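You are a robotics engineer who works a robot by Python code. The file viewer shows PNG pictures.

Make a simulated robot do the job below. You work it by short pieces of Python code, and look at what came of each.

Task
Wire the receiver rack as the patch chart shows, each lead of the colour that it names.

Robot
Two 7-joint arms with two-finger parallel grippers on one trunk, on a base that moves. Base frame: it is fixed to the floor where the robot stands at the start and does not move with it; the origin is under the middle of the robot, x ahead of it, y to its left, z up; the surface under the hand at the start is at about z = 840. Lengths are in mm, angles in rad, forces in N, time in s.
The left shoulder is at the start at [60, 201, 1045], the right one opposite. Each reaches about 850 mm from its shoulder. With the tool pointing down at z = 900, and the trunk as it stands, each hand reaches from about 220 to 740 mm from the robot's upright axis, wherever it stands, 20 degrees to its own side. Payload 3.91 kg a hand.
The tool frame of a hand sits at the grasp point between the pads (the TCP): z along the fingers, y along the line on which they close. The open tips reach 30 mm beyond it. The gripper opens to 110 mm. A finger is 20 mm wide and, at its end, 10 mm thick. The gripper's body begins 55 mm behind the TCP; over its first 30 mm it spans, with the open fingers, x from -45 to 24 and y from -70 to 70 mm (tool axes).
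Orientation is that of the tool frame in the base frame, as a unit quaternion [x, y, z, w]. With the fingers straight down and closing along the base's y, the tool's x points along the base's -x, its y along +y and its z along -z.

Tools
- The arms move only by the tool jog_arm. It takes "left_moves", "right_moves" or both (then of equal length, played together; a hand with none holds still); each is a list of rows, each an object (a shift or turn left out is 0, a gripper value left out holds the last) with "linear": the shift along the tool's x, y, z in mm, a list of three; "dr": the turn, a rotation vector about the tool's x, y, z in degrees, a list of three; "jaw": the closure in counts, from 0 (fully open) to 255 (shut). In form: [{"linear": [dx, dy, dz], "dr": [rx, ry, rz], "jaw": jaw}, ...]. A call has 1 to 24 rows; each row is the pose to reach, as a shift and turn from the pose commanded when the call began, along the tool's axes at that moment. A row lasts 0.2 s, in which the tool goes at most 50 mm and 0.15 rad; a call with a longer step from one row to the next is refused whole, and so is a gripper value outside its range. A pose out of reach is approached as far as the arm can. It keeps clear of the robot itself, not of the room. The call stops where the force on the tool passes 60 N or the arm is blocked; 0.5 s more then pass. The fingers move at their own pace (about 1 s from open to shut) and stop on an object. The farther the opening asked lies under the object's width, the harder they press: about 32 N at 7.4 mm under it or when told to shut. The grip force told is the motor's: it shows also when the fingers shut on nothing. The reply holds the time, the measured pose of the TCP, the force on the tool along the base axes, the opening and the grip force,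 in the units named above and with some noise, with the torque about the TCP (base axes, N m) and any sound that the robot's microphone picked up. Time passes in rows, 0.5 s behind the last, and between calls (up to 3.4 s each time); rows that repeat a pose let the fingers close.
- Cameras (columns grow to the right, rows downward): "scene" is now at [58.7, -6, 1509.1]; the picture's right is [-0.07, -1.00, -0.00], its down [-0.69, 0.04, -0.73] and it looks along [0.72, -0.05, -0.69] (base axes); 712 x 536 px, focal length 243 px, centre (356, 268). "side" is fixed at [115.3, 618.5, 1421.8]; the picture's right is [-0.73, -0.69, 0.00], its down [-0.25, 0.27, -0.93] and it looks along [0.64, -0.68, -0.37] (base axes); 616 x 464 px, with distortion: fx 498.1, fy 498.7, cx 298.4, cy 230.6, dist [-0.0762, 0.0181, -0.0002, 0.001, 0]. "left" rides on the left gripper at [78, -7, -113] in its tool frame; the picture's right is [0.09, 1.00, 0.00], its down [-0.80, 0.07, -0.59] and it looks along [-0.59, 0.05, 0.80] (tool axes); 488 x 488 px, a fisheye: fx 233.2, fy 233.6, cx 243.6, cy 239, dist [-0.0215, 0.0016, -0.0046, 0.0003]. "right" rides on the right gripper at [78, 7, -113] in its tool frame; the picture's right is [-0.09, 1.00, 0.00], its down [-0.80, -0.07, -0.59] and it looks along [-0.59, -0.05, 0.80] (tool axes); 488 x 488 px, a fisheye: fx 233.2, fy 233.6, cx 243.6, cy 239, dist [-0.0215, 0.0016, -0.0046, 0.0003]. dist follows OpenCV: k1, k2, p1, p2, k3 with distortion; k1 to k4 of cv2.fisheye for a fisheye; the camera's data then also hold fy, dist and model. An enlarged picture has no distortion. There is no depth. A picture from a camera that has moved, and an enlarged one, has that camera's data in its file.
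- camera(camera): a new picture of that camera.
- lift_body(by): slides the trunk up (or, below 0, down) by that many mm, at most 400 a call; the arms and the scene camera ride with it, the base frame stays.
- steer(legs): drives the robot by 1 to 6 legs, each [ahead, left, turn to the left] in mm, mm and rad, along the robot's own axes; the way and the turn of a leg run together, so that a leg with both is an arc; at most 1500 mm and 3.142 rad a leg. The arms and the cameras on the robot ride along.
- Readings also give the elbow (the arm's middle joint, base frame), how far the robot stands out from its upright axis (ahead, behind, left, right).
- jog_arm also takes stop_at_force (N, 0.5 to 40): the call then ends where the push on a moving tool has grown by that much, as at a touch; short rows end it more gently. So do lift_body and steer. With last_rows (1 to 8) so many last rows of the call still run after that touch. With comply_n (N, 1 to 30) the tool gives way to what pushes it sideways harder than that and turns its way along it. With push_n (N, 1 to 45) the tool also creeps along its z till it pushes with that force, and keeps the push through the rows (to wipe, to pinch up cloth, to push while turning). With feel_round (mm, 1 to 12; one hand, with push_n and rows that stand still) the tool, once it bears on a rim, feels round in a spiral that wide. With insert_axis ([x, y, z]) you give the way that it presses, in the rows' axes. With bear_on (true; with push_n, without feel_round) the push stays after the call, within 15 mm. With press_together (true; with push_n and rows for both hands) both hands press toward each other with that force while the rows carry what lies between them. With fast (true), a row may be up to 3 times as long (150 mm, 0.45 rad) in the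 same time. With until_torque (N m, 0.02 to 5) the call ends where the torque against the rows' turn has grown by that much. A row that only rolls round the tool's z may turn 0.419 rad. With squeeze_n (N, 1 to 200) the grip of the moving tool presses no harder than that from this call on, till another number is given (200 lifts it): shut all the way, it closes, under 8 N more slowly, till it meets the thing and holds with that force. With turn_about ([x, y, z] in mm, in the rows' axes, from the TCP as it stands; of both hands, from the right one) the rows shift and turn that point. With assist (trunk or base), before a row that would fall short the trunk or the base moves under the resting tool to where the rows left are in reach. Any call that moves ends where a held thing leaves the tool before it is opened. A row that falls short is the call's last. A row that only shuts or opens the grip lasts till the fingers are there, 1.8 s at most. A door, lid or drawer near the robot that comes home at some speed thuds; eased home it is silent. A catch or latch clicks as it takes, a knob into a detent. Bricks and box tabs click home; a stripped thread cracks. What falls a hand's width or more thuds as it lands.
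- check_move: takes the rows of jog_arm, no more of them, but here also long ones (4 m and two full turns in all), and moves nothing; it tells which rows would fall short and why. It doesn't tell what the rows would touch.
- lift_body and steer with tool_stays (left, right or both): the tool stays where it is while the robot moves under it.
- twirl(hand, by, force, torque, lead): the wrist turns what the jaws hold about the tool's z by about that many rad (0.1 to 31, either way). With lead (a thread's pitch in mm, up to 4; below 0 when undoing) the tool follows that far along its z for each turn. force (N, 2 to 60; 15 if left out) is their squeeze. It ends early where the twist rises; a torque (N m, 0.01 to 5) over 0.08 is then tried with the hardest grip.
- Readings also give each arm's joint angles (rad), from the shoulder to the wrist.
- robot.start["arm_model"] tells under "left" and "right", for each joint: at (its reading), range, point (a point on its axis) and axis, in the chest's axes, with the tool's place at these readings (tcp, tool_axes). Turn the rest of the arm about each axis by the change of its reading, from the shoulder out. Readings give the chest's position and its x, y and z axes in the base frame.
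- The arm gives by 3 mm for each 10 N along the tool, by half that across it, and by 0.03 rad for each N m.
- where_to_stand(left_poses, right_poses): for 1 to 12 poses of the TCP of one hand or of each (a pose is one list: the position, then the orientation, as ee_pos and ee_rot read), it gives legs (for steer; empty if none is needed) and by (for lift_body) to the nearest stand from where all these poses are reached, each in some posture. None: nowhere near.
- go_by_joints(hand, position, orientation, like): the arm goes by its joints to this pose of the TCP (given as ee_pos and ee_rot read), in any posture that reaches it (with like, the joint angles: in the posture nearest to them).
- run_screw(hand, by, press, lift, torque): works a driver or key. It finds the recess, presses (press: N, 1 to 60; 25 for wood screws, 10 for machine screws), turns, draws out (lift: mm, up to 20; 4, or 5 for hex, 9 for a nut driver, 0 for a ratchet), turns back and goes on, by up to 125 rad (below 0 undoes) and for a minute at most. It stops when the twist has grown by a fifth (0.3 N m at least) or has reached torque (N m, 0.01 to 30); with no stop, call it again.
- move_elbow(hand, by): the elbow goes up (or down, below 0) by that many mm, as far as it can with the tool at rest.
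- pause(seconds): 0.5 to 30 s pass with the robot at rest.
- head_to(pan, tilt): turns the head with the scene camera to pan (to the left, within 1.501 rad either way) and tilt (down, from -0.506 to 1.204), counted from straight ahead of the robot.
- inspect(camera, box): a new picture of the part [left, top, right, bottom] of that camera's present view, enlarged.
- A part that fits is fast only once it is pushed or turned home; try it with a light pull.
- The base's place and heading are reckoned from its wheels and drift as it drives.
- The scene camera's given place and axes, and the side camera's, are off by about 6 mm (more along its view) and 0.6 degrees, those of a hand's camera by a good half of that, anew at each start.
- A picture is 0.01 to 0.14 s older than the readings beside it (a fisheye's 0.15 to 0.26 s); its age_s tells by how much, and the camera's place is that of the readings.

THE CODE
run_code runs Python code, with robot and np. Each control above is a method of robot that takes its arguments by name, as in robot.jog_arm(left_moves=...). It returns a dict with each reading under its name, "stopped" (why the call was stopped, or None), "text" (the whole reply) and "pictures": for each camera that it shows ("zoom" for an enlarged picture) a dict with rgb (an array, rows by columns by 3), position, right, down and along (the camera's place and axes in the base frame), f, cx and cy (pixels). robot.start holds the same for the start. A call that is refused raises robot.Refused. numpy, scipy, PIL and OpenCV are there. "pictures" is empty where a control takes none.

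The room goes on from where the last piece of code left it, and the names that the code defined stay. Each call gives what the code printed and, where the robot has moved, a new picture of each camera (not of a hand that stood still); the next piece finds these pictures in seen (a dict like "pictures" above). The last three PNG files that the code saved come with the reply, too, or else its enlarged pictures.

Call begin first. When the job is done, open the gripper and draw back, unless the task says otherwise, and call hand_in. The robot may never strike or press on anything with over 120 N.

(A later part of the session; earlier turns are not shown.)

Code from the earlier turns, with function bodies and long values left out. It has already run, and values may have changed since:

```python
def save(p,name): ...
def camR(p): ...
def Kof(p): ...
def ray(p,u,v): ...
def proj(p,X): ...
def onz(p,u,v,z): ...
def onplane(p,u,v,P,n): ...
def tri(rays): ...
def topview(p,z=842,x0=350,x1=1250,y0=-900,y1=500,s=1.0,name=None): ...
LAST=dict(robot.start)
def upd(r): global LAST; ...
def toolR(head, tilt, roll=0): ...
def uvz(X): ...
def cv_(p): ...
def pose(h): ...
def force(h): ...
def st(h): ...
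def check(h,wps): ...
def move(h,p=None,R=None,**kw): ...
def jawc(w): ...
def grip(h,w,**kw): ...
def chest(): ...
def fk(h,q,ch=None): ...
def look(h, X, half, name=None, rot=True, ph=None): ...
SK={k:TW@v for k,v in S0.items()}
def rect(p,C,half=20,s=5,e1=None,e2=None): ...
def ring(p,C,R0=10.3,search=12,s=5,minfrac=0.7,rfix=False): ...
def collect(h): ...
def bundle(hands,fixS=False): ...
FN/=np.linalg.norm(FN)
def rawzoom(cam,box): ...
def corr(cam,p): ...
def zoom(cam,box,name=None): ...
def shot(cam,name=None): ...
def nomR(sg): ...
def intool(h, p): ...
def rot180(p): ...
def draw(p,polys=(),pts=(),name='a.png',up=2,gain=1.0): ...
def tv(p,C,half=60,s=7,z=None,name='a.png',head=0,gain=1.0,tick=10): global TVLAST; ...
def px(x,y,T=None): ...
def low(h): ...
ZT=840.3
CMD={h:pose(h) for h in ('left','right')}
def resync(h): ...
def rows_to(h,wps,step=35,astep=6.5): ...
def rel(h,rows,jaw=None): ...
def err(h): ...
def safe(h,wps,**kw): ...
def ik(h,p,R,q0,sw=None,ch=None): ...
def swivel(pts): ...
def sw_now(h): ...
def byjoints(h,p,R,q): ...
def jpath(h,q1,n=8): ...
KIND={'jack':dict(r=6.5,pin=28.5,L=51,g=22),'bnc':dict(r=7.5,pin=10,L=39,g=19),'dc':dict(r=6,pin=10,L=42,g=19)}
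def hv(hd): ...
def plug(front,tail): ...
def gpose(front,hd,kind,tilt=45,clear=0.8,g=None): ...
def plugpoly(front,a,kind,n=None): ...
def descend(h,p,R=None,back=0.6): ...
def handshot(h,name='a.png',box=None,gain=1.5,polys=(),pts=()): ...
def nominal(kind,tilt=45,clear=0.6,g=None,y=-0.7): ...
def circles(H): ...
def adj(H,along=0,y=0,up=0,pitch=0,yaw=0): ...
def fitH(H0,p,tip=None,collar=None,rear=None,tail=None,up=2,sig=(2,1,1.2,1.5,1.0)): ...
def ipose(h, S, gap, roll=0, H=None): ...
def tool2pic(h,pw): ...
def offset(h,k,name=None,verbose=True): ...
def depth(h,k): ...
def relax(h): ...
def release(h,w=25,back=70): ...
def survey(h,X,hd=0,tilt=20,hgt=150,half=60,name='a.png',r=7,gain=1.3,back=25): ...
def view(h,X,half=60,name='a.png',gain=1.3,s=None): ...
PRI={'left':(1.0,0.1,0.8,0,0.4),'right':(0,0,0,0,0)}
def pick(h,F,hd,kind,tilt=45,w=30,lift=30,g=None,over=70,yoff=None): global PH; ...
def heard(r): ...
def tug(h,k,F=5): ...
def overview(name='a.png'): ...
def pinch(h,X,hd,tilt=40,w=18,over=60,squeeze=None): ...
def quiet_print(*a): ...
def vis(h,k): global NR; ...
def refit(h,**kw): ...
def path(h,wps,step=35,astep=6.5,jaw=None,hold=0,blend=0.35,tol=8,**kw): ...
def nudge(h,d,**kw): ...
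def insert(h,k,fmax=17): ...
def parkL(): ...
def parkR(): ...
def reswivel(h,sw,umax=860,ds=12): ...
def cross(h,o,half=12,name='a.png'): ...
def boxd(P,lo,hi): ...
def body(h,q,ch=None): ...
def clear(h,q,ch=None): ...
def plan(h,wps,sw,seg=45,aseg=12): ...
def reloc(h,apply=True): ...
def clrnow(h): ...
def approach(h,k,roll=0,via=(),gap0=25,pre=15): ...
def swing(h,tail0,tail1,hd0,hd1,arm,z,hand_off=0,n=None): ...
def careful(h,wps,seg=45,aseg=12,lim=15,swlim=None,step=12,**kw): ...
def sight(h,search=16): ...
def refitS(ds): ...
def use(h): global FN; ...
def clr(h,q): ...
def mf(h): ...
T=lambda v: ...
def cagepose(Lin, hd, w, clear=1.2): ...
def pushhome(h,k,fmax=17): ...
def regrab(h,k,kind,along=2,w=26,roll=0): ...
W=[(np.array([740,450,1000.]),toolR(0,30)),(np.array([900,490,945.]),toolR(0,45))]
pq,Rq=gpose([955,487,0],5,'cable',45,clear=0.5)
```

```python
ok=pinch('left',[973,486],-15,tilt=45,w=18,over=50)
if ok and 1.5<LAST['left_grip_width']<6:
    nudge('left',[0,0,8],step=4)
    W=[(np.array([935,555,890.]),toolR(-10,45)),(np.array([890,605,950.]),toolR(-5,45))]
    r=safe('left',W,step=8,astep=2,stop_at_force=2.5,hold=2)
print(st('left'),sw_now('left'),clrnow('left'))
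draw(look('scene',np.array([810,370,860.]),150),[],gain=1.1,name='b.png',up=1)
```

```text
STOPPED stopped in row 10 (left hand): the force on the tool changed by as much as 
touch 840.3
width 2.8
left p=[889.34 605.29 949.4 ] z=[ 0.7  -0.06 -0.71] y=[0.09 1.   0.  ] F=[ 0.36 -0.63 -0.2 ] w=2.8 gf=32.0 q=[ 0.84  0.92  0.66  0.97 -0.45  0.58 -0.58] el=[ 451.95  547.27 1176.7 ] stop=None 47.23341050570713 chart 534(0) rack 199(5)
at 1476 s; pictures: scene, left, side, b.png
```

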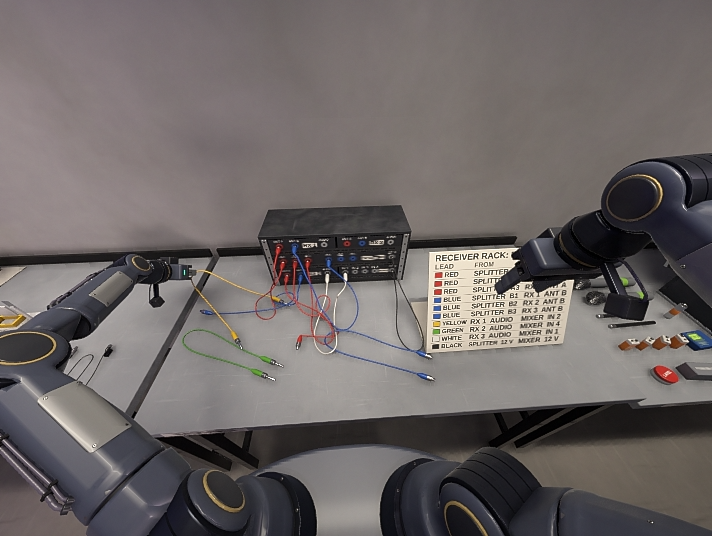

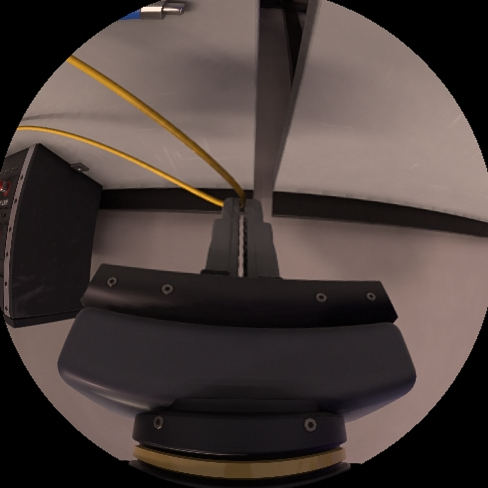

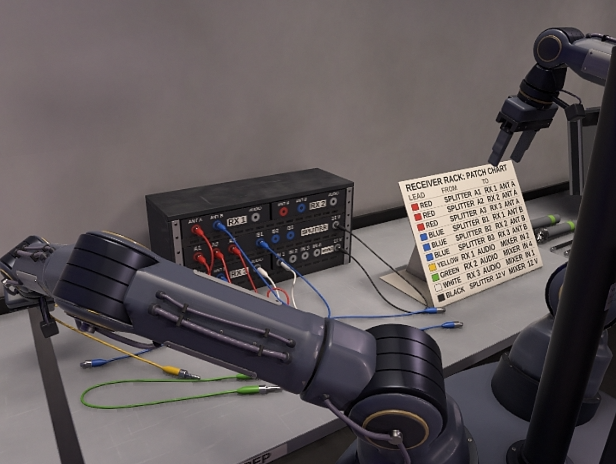

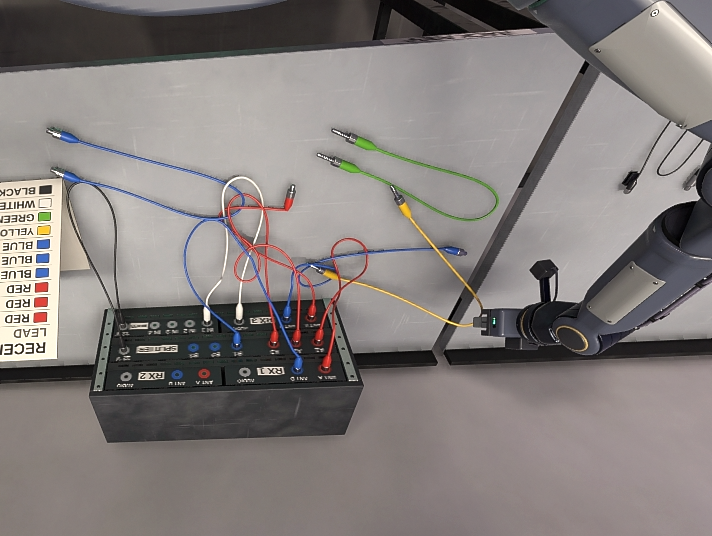

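```python
W=[(np.array([860,630,1020.]),toolR(0,45)),(np.array([820,630,1100.]),toolR(0,45))]
r=safe('left',W,step=8,astep=2,stop_at_force=2.5,hold=2)
print(st('left'),sw_now('left'),clrnow('left'))
overview()
```

```text
left p=[ 820.9   629.62 1098.9 ] z=[ 0.7  -0.   -0.71] y=[-0.  1. -0.] F=[ 1.58 -0.12 -0.9 ] w=2.8 gf=31.6 q=[ 0.94  0.58  0.71  1.06 -0.36  0.78 -0.48] el=[ 379.82  526.14 1264.7 ] stop=None 42.96079924849431 chart 533(0) rack 260(5)
at 1484 s; pictures: scene, left, side, a.png
```

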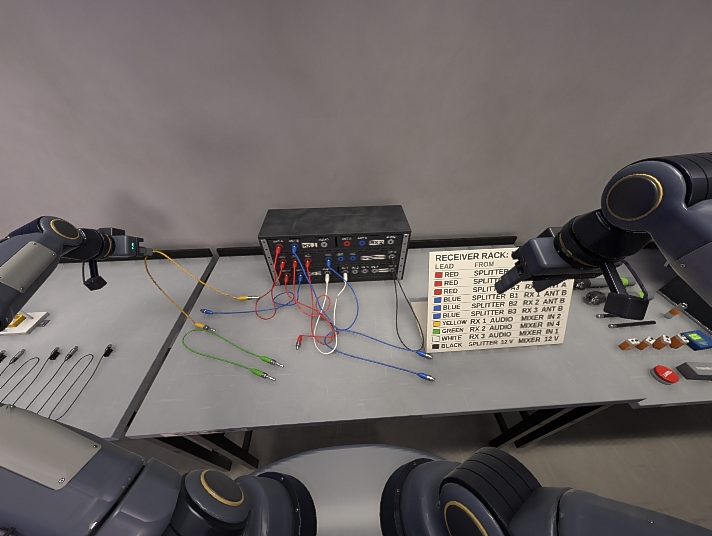

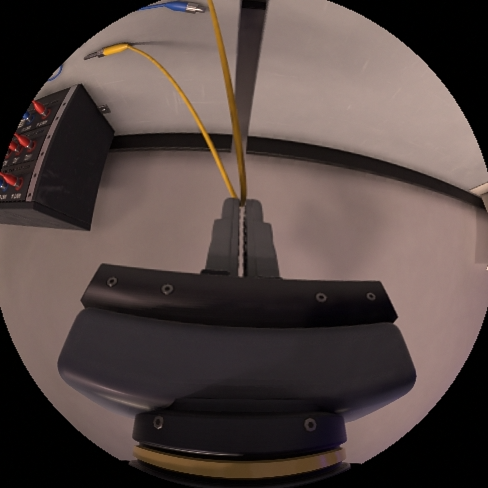

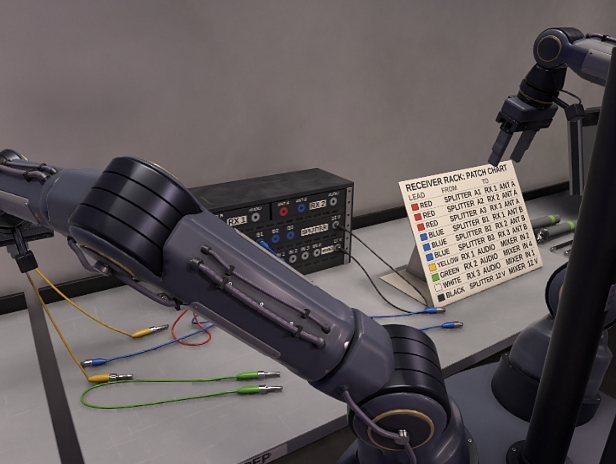

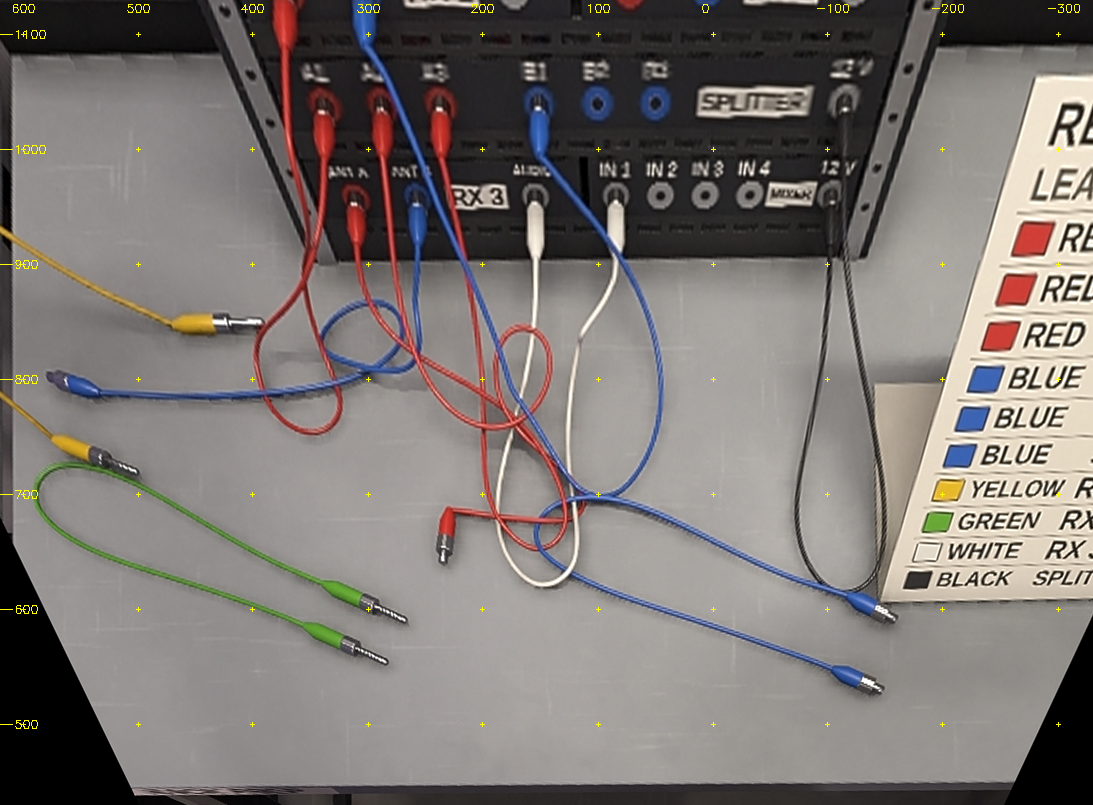

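```python
W=[(np.array([800,560,1170.]),toolR(0,45)),(np.array([780,510,1235.]),toolR(0,45)),(np.array([740,470,1275.]),toolR(0,45))]
r=safe('left',W,step=8,astep=2,stop_at_force=2.5,hold=8)
print(st('left'),sw_now('left'),clrnow('left'))
pp=zoom('scene',[120,180,330,400]); draw(pp,[],gain=1.1,name='a.png',up=1)
```

```text
left p=[ 741.86  470.39 1274.4 ] z=[ 0.71 -0.01 -0.7 ] y=[ 0.01  1.   -0.  ] F=[-0.12 -0.34 -0.1 ] w=2.8 gf=32.0 q=[ 0.78  0.08  0.71  1.28 -0.27  0.98 -0.2 ] el=[ 295.79  419.47 1360.9 ] stop=None 33.63286917049049 chart 533(0) rack 321(6)
at 1497 s; pictures: scene, left, side, a.png
```

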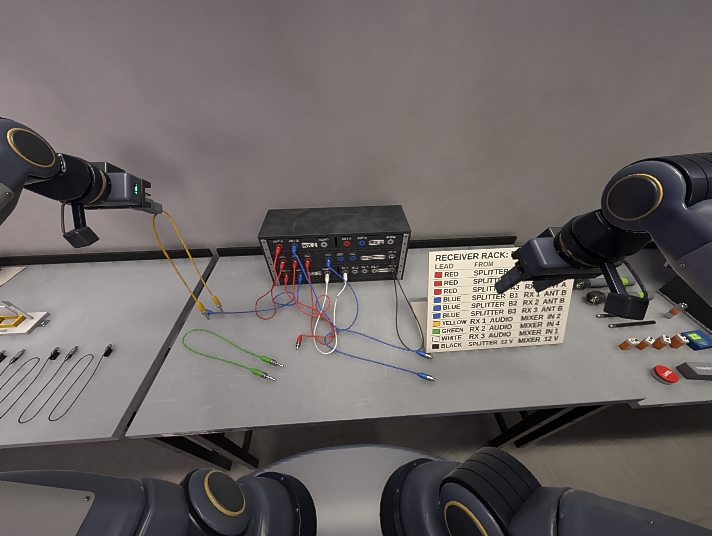

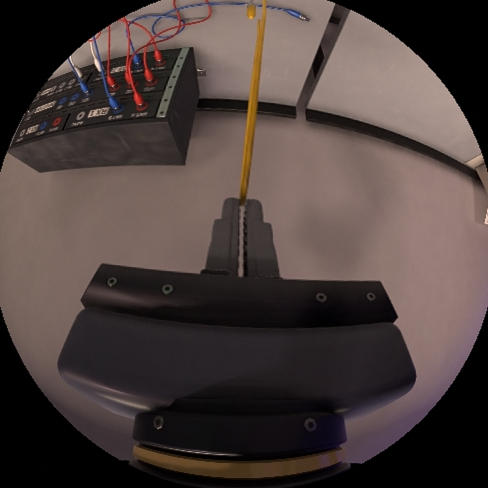

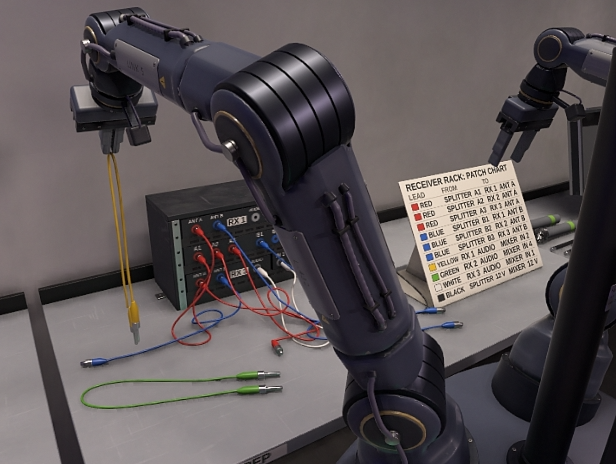

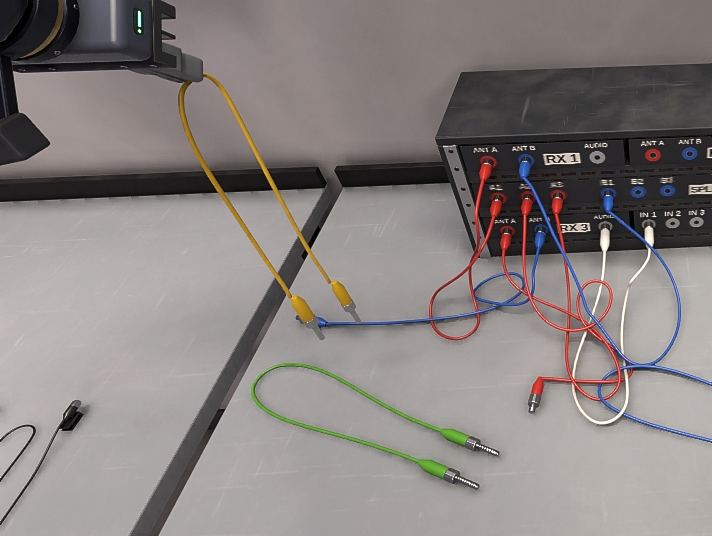

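```python
W=[(np.array([735,430,1250.]),toolR(-20,45)),(np.array([745,432,1200.]),toolR(-20,45)),(np.array([800,460,1150.]),toolR(-20,45)),(np.array([880,505,1050.]),toolR(-20,45)),(np.array([935,540,950.]),toolR(-20,45)),(np.array([955,550,877.]),toolR(-20,45))]
print(check('left',W)[:150])
r=safe('left',W,step=10,astep=2,stop_at_force=2.5,hold=2)
print(st('left'),sw_now('left'),clrnow('left'),low('left'))
if r and not r['stopped']:
    grip('left',25); nudge('left',[-20,0,50],step=10)
    r=safe('left',[(np.array([800,540,1020.]),toolR(-20,35)),(np.array([640,520,1100.]),toolR(-20,20))],step=25,astep=4)
overview()
```

```text
every row is in reach
left p=[956.11 551.38 877.1 ] z=[ 0.66 -0.24 -0.71] y=[0.34 0.94 0.  ] F=[-0.46  0.19 -0.4 ] w=2.8 gf=31.5 q=[ 0.64  1.24  0.62  0.52 -0.28  0.8  -0.98] el=[ 528.28  509.55 1091.5 ] stop=None 51.308375180508875 chart 534(0) rack 148(5) 848.7604972483509
at 1530 s; pictures: scene, left, side, a.png
```

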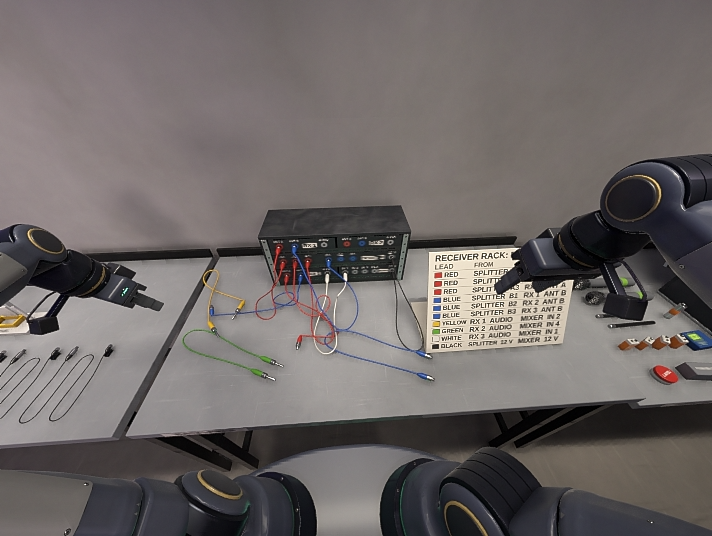

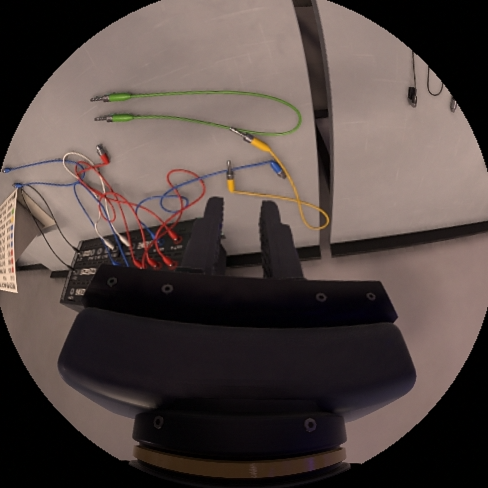

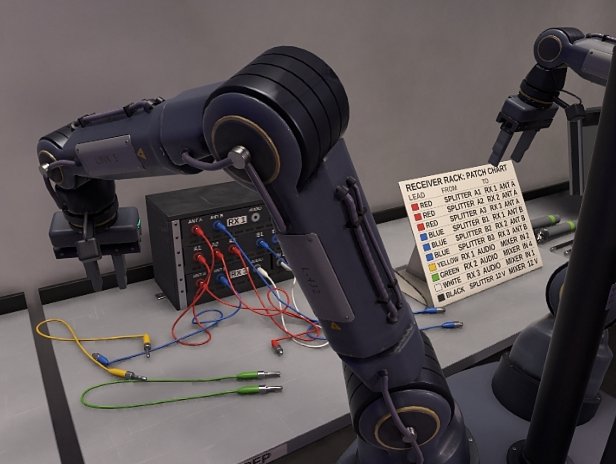

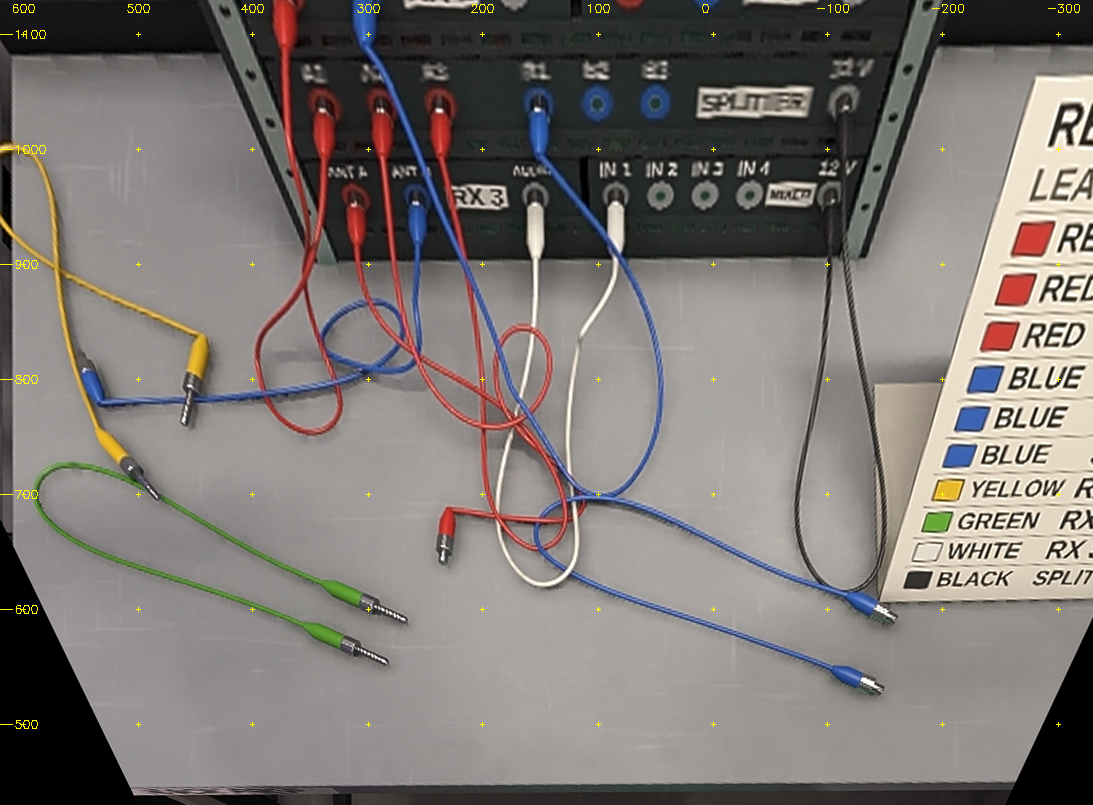

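```python
qr=np.array(LAST['right_joint angles']); ql=np.array(LAST['left_joint angles'])
def ikpath(h,wps,sw,q=None,seg=60,aseg=15,start=None):
    q=np.array(LAST[h+'_joint angles']) if q is None else q; old=CMD[h]
    if start: CMD[h]=start
    rows=rows_to(h,wps,seg,aseg); CMD[h]=old; mc=[999,999]; me=0
    for p,R in rows:
        q,e=ik(h,p,R,q,sw); mc=np.minimum(mc,clr(h,q)); me=max(me,e)
    print(h,'end q',q.round(2),'err',round(me,1),'min clr',mc.round()); return q
zv=ZT+30.8
for hd_ in(-113,-90):
  for P in([572,320],[540,200]):
    W=[(np.array([540,0,1100.]),toolR(-30,10)),(np.array([P[0],P[1],1000.]),toolR(hd_,0)),(np.array([P[0],P[1],zv]),toolR(hd_,0))]
    print(hd_,P); ikpath('right',W,-30); print(check('right',W)[:260])
H=adj(nominal('jack',45),*PRI['right']); use('right')
for k in('I4','I2','1AU'):
    p,R=ipose('right',SK[k],-31.5,0,H); print(k); ikpath('right',[(np.array([600,0,1100.]),toolR(0,30)),(p-FN*100,R),(p,R)],-25)
use('left')
pg,Rg=gpose([600,298,0],-113,'jack',45); W=[(np.array([620,400,1000.]),toolR(-70,35)),(pg+[0,0,60],Rg),(pg,Rg)]; ikpath('left',W,50); print(check('left',W)[:260])
```

```text
-113 [572, 320]
right end q [-0.81  1.24  0.14  1.19 -0.31  1.04  2.98] err 116.0 min clr [222. 233.]
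every row is in reach
-113 [540, 200]
right end q [-0.7   0.94  0.09  1.73 -0.34  0.77  2.98] err 137.3 min clr [222. 269.]
every row is in reach
-90 [572, 320]
right end q [-0.76  1.25  0.33  1.26 -0.61  1.05  2.9 ] err 114.7 min clr [222. 258.]
every row is in reach
-90 [540, 200]
right end q [-0.59  0.98  0.33  1.77 -0.7   0.84  2.98] err 125.8 min clr [222. 287.]
every row is in reach
I4
right end q [-0.08  0.88  0.12  1.55 -1.77  0.44  1.59] err 0.0 min clr [35. 40.]
I2
right end q [-0.22  0.96  0.13  1.48 -1.69  0.53  1.6 ] err 0.0 min clr [99. 40.]
1AU
right end q [-0.47  0.93  0.16  1.18 -1.19  0.8   1.17] err 0.0 min clr [164.  54.]
left end q [ 0.92  0.88  0.75  1.67 -0.29  1.19 -2.03] err 0.0 min clr [463. 193.]
every row is in reach
at 1530 s; pictures: scene, side
```

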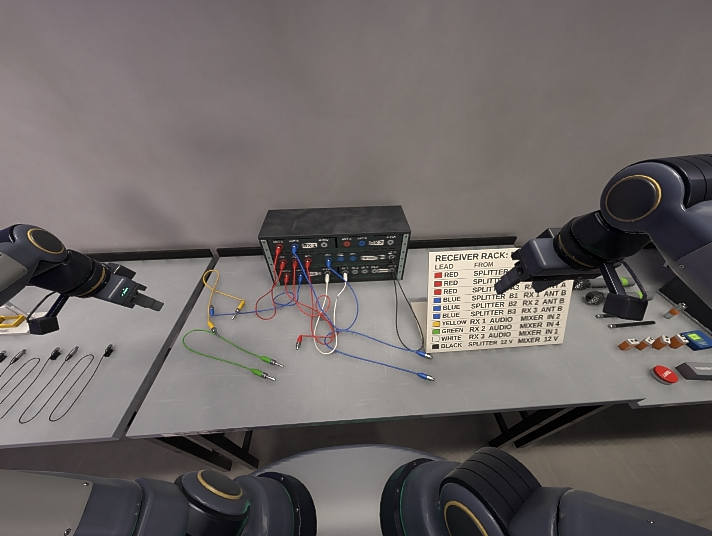

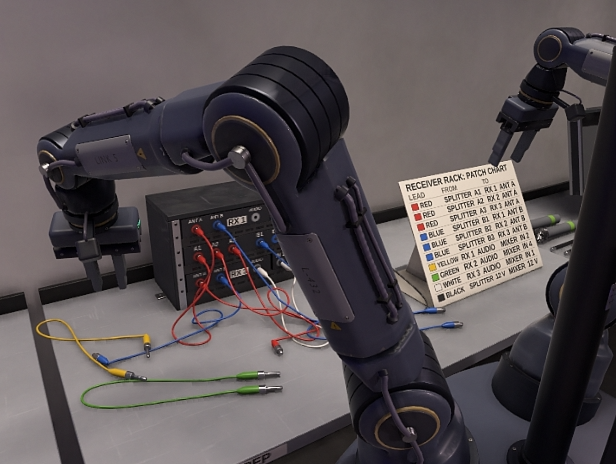

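```python
W=[(np.array([620,420,1020.]),toolR(-70,25)),(np.array([595,325,965.]),toolR(-110,25))]
ok=careful('left',W,step=20,lim=25); nudge('left',[0,0,0.1],jaw=jawc(70),hold=3)
view('left',np.array([590,310,847.]),60)
```

```text
left p=[596.19 324.5  964.6 ] z=[-0.15 -0.4  -0.91] y=[ 0.94 -0.34 -0.  ] F=[-0.24  0.15 -0.5 ] w=24.7 gf=0.1 q=[ 0.87  0.45  0.84  1.88 -0.31  1.13 -1.8 ] el=[ 365.35  497.47 1301.  ] stop=None 40 chart 439(5) rack 224(6)
at 1541 s; pictures: scene, left, side, a.png
```

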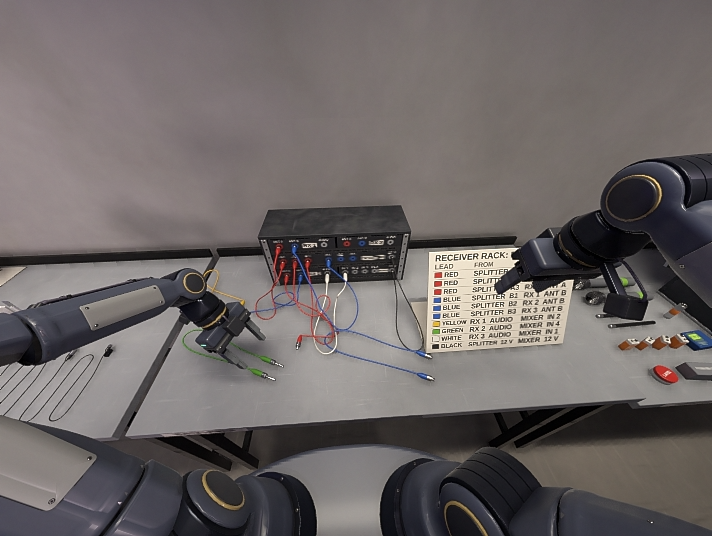

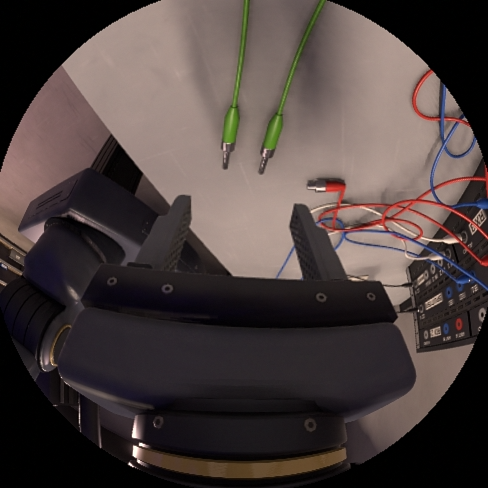

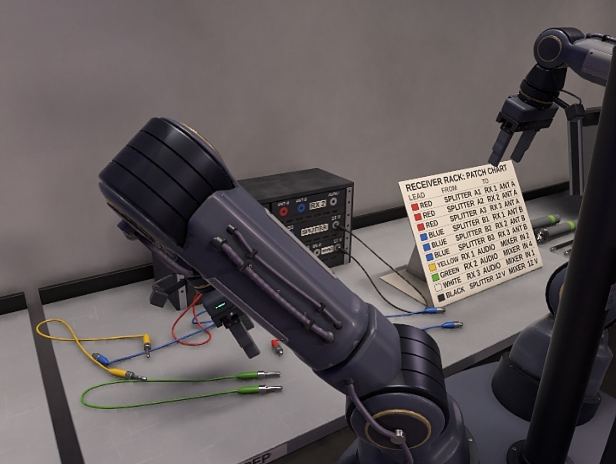

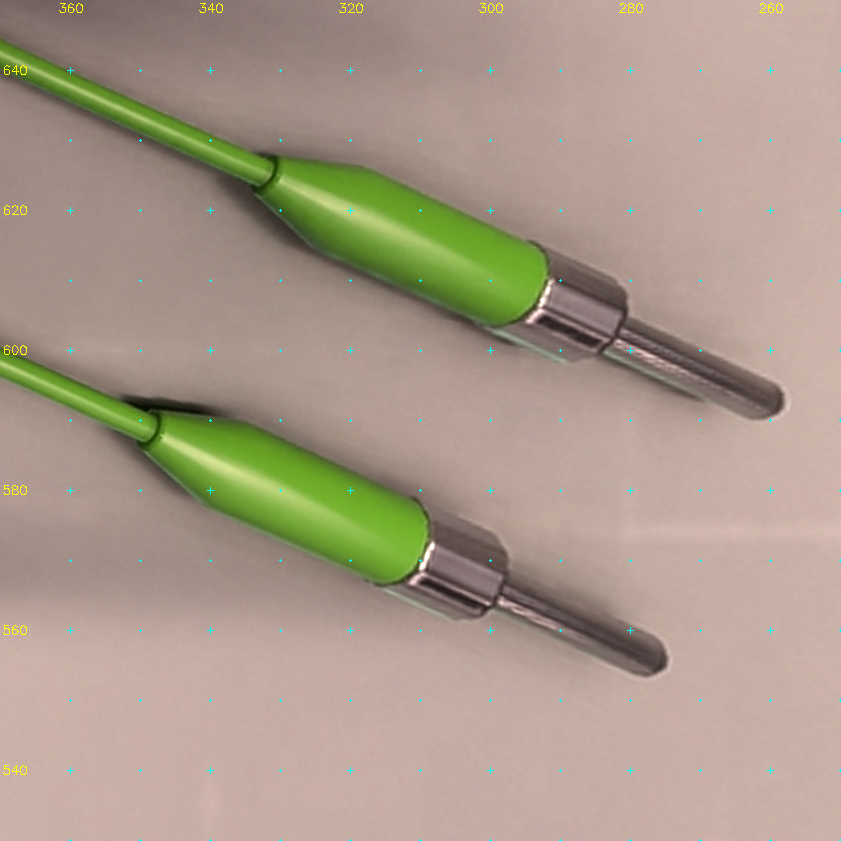

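```python
def plugat(t,n,kind):
    a=px(*t); b=px(*n); d=b-a; L=np.linalg.norm(d); hd=np.degrees(np.arctan2(d[1],d[0])); K=KIND[kind]
    F=(a+b)/2+hv(hd)*((K['L']+K['pin'])/2-K['pin']); print('F',F.round(1),'hd',round(hd,1),'len',round(L,1)); return F,hd
FB,hB=plugat((265,173),(782,405),'jack'); FA,hA=plugat((150,429),(665,664),'jack')
pick('left',FB+hv(hB)*-1,hB,'jack',tilt=45,w=26,over=60)
```

```text
F [604.2 285.2 847. ] hd -114.2 len 81.0
F [567.4 301.8 847. ] hd -114.5 len 80.9
STOPPED stopped in row 10 (left hand): the force on the tool changed by as much as 
touch 839.2
width 12.3
left p=[619.74 321.42 899.4 ] z=[-0.28 -0.65 -0.71] y=[ 0.91 -0.4   0.01] F=[ 0.56  0.24 -0.6 ] w=12.3 gf=32.4 q=[ 0.91  0.83  0.81  1.67 -0.27  1.24 -1.99] el=[ 423.14  549.96 1196.7 ] stop=None 51
at 1549 s; pictures: scene, left, side, a.png, b.png
```

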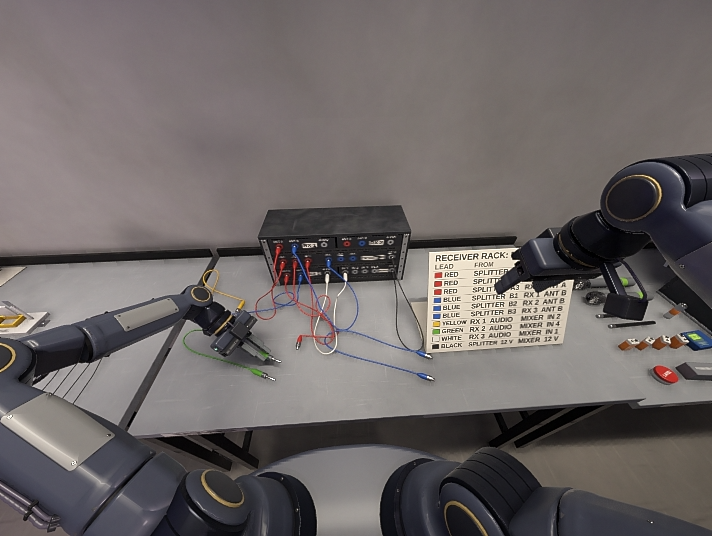

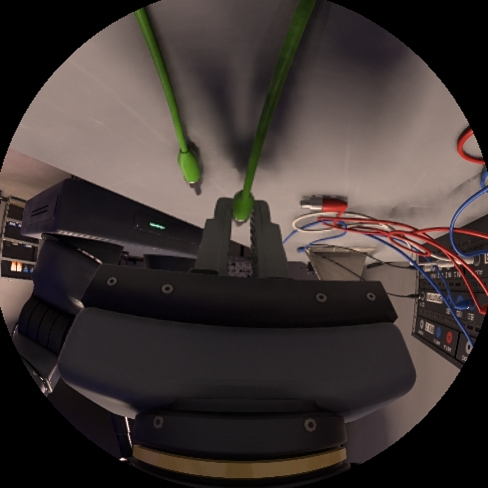

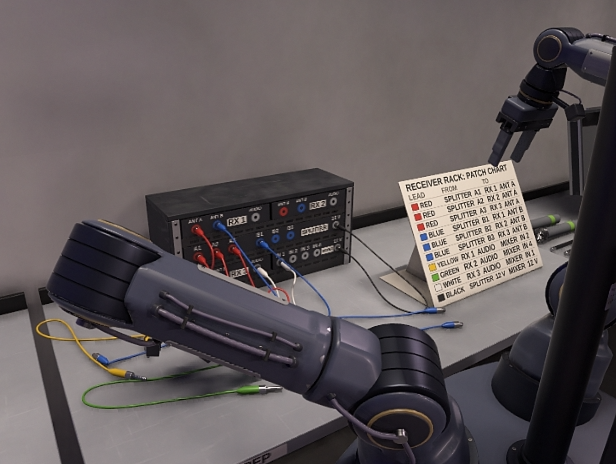

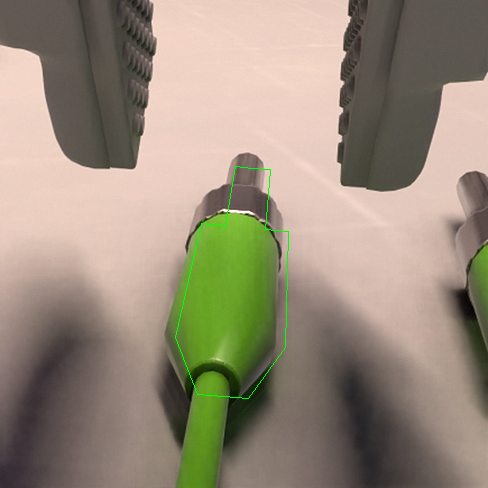

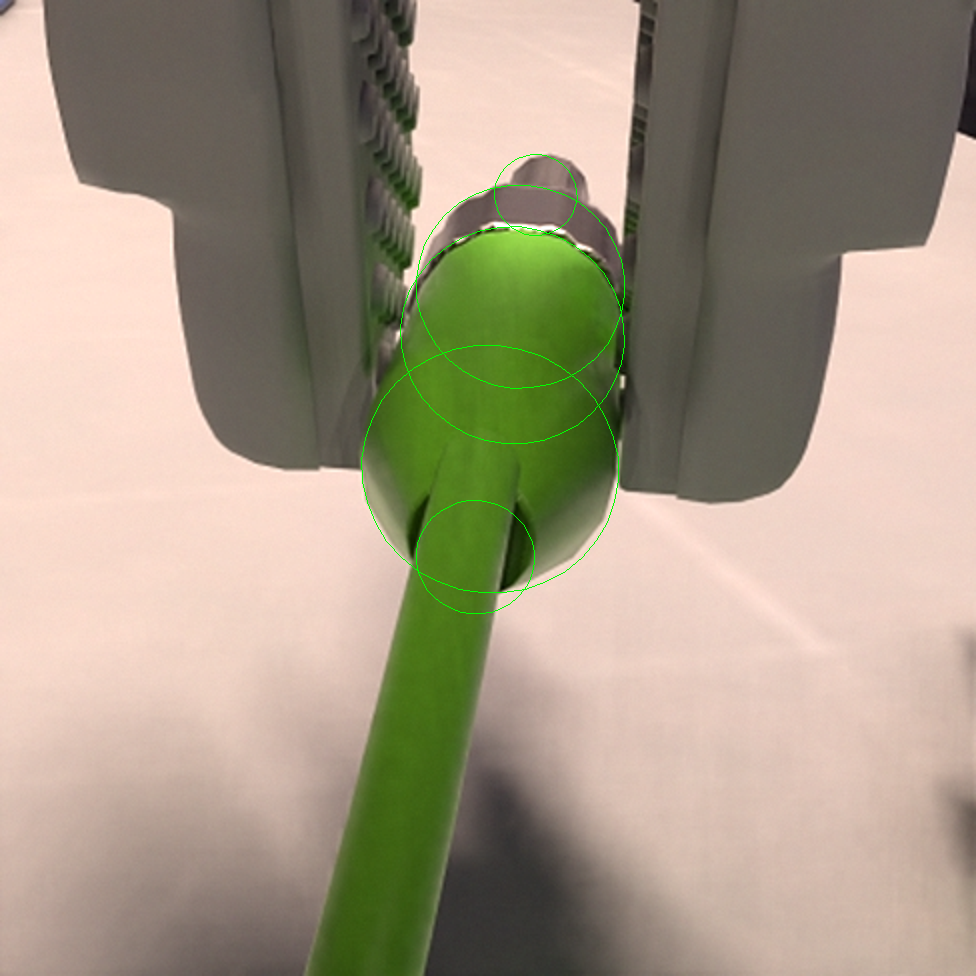

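```python
W=[(np.array([630,340,1000.]),toolR(-100,45)),(np.array([680,440,1120.]),toolR(-70,45)),(np.array([740,540,1150.]),toolR(-45,45))]
r=safe('left',W,step=12,astep=3,stop_at_force=3,hold=3)
print(st('left'),sw_now('left'))
overview()
```

```text
left p=[ 738.1   539.44 1149.2 ] z=[ 0.5 -0.5 -0.7] y=[ 0.71  0.71 -0.  ] F=[-0.1  -0.44 -0.3 ] w=12.3 gf=32.4 q=[ 1.03  0.47  0.75  1.06  0.11  1.33 -1.29] el=[ 350.6   512.34 1291.5 ] stop=None 41.586639779882
at 1566 s; pictures: scene, left, side, a.png
```

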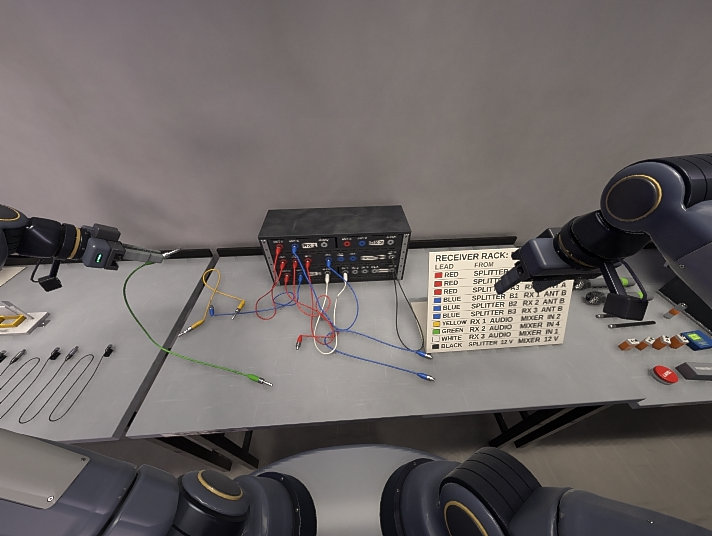

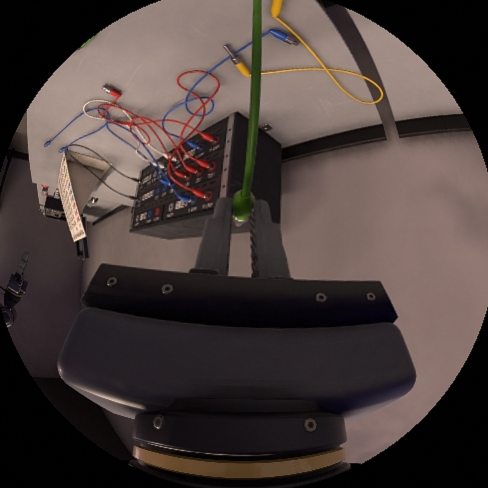

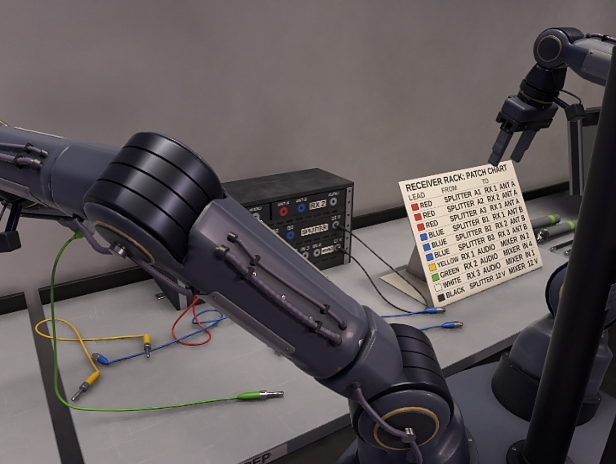

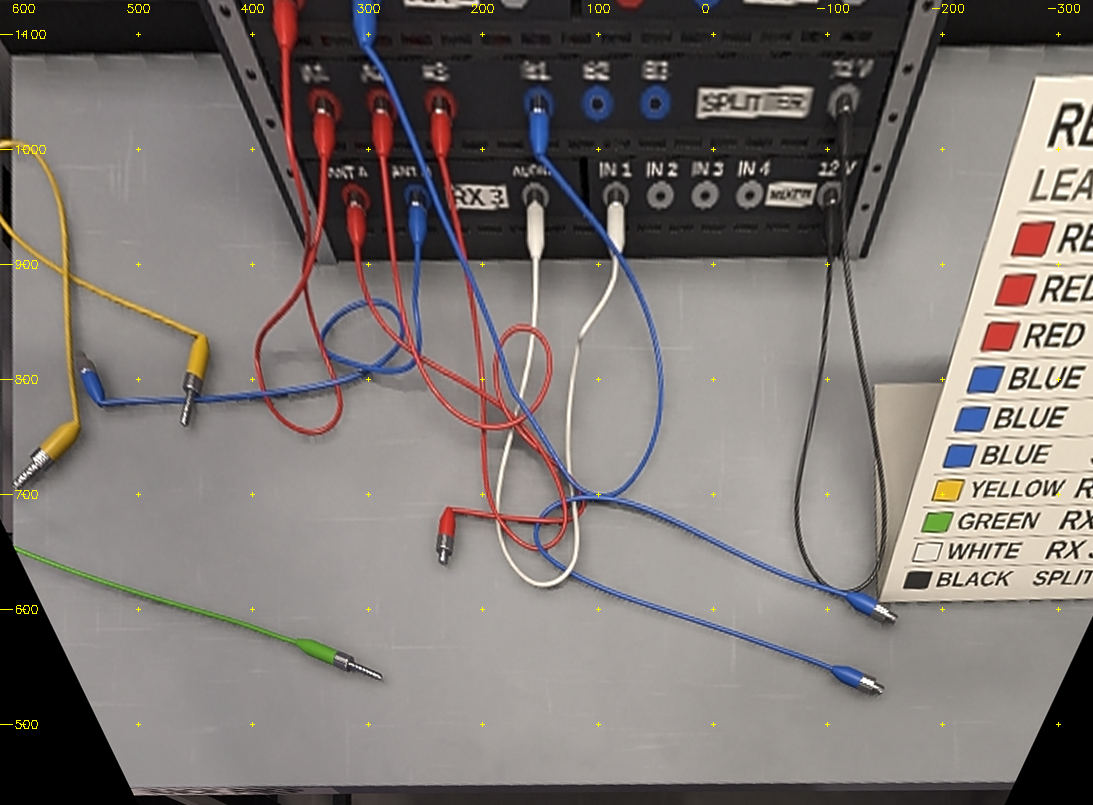

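```python
W=[(np.array([540,-60,1150.]),toolR(-15,15)),(np.array([550,120,1050.]),toolR(-55,5)),(np.array([560,310,975.]),toolR(-110,0))]
print(check('right',W)[:200])
r=safe('right',W,step=25,astep=5,jaw=jawc(60),hold=3,stop_at_force=6)
print(st('right'),sw_now('right'))
view('right',np.array([558,325,847.]),60)
```

```text
every row is in reach
right p=[560.88 311.96 973.9 ] z=[-0.  0. -1.] y=[ 0.94 -0.34 -0.  ] F=[0.73 0.8  0.2 ] w=60.2 gf=0.1 q=[-1.04  1.02 -0.08  1.26 -0.13  1.16  2.98] el=[ 421.04   57.85 1304.4 ] stop=None -6.96233852108017
at 1594 s; pictures: scene, right, side, a.png
```

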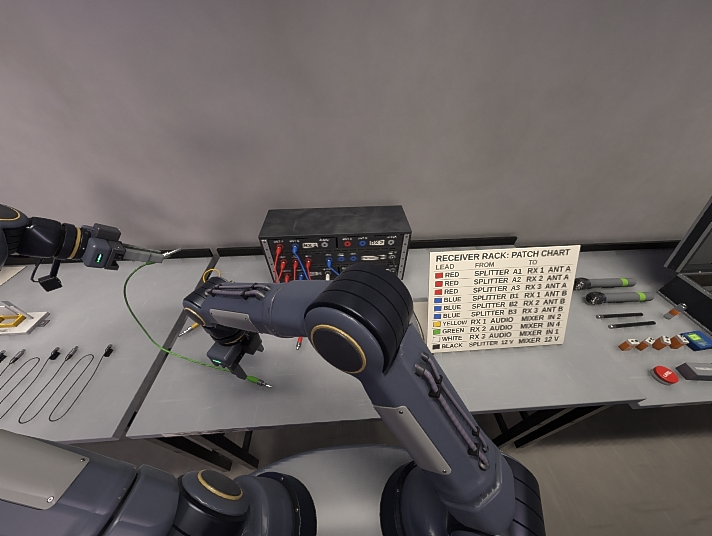

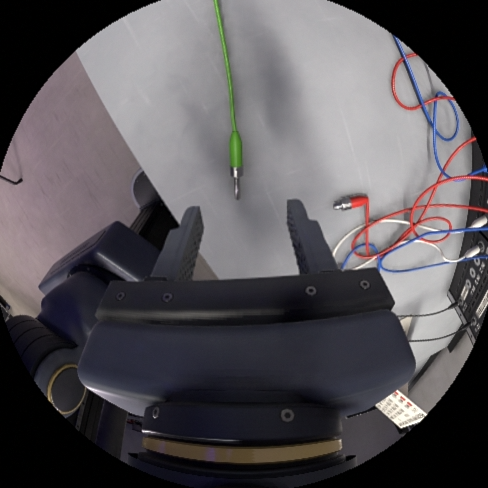

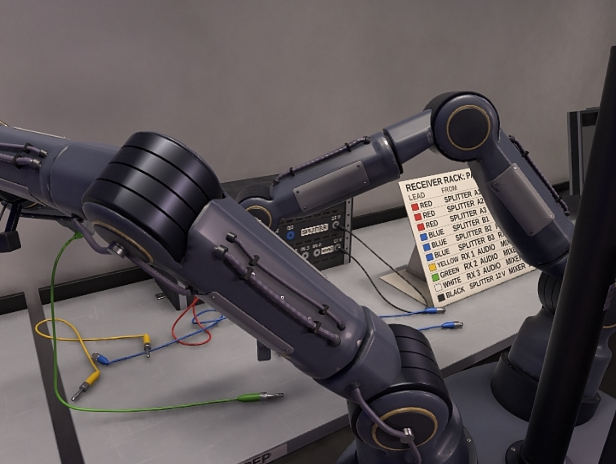

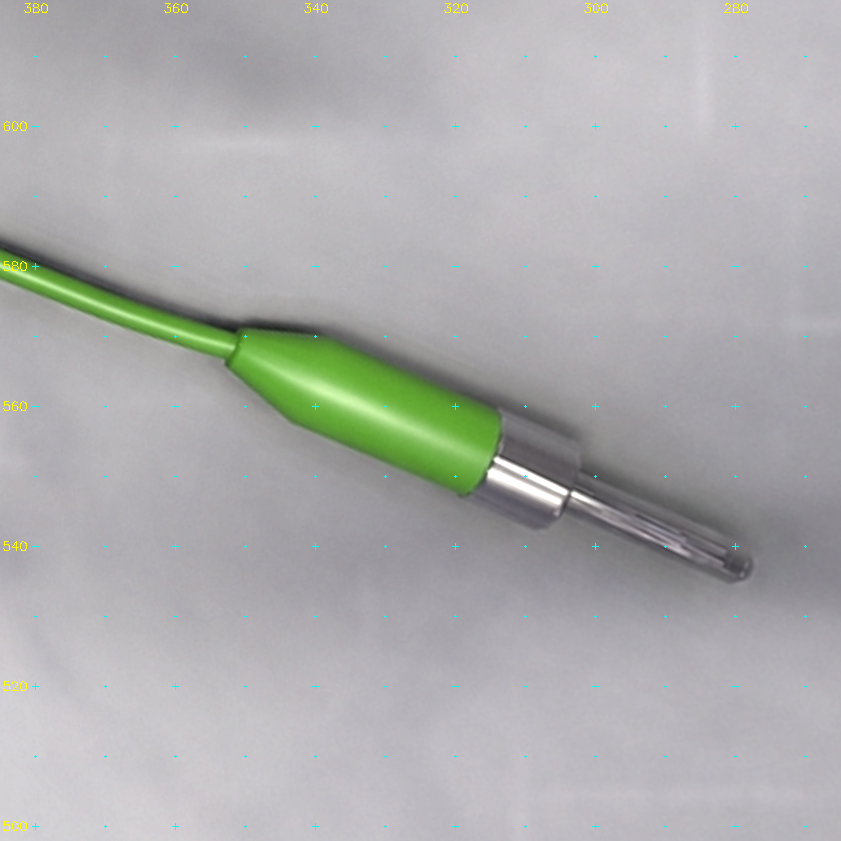

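```python
FA,hA=plugat((233,348),(753,569),'jack')
hh=-108
pg,Rg=gpose(FA,hh,'jack',0); pg[:2]=(FA-hv(hA)*22)[:2]; print(pg)
r=safe('right',[(pg+[0,0,50],Rg),(pg+[0,0,20],Rg)],step=15,astep=3,jaw=jawc(28),hold=2)
print(st('right'))
draw(look('right',FA-hv(hA)*15,45),[plugpoly(np.array([FA[0],FA[1],ZT+6.7]),hv(hA),'jack')],gain=1.2,name='a.png',up=1)
if r and not r['stopped']:
    descend('right',pg,Rg); grip('right',0); print('width',LAST['right_grip_width'])
    nudge('right',[0,0,30],step=6,stop_at_force=4,hold=1)
    PH=handshot('right','b.png',polys=[])
    print(st('right'))
```

```text
F [548.2 304.4 847. ] hd -113.0 len 80.7
[556.8 324.7 871.1]
right p=[557.  327.9 891.3] z=[-0. -0. -1.] y=[ 0.95 -0.32 -0.  ] F=[-0.02 -0.32  0.1 ] w=28.4 gf=0.1 q=[-1.15  1.2  -0.29  1.27  0.1   1.    2.84] el=[ 402.39  113.08 1266.8 ] stop=None
STOPPED stopped in row 10 (right hand): the force on the tool changed by as much as
touch 839.7
width 12.4
right p=[558.26 324.5  901.  ] z=[-0. -0. -1.] y=[ 0.95 -0.31 -0.  ] F=[ 0.82  0.41 -0.5 ] w=12.4 gf=31.9 q=[-1.15  1.17 -0.29  1.28  0.1   1.01  2.82] el=[ 401.61  112.47 1271.1 ] stop=None
at 1602 s; pictures: scene, right, side, a.png, b.png
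```

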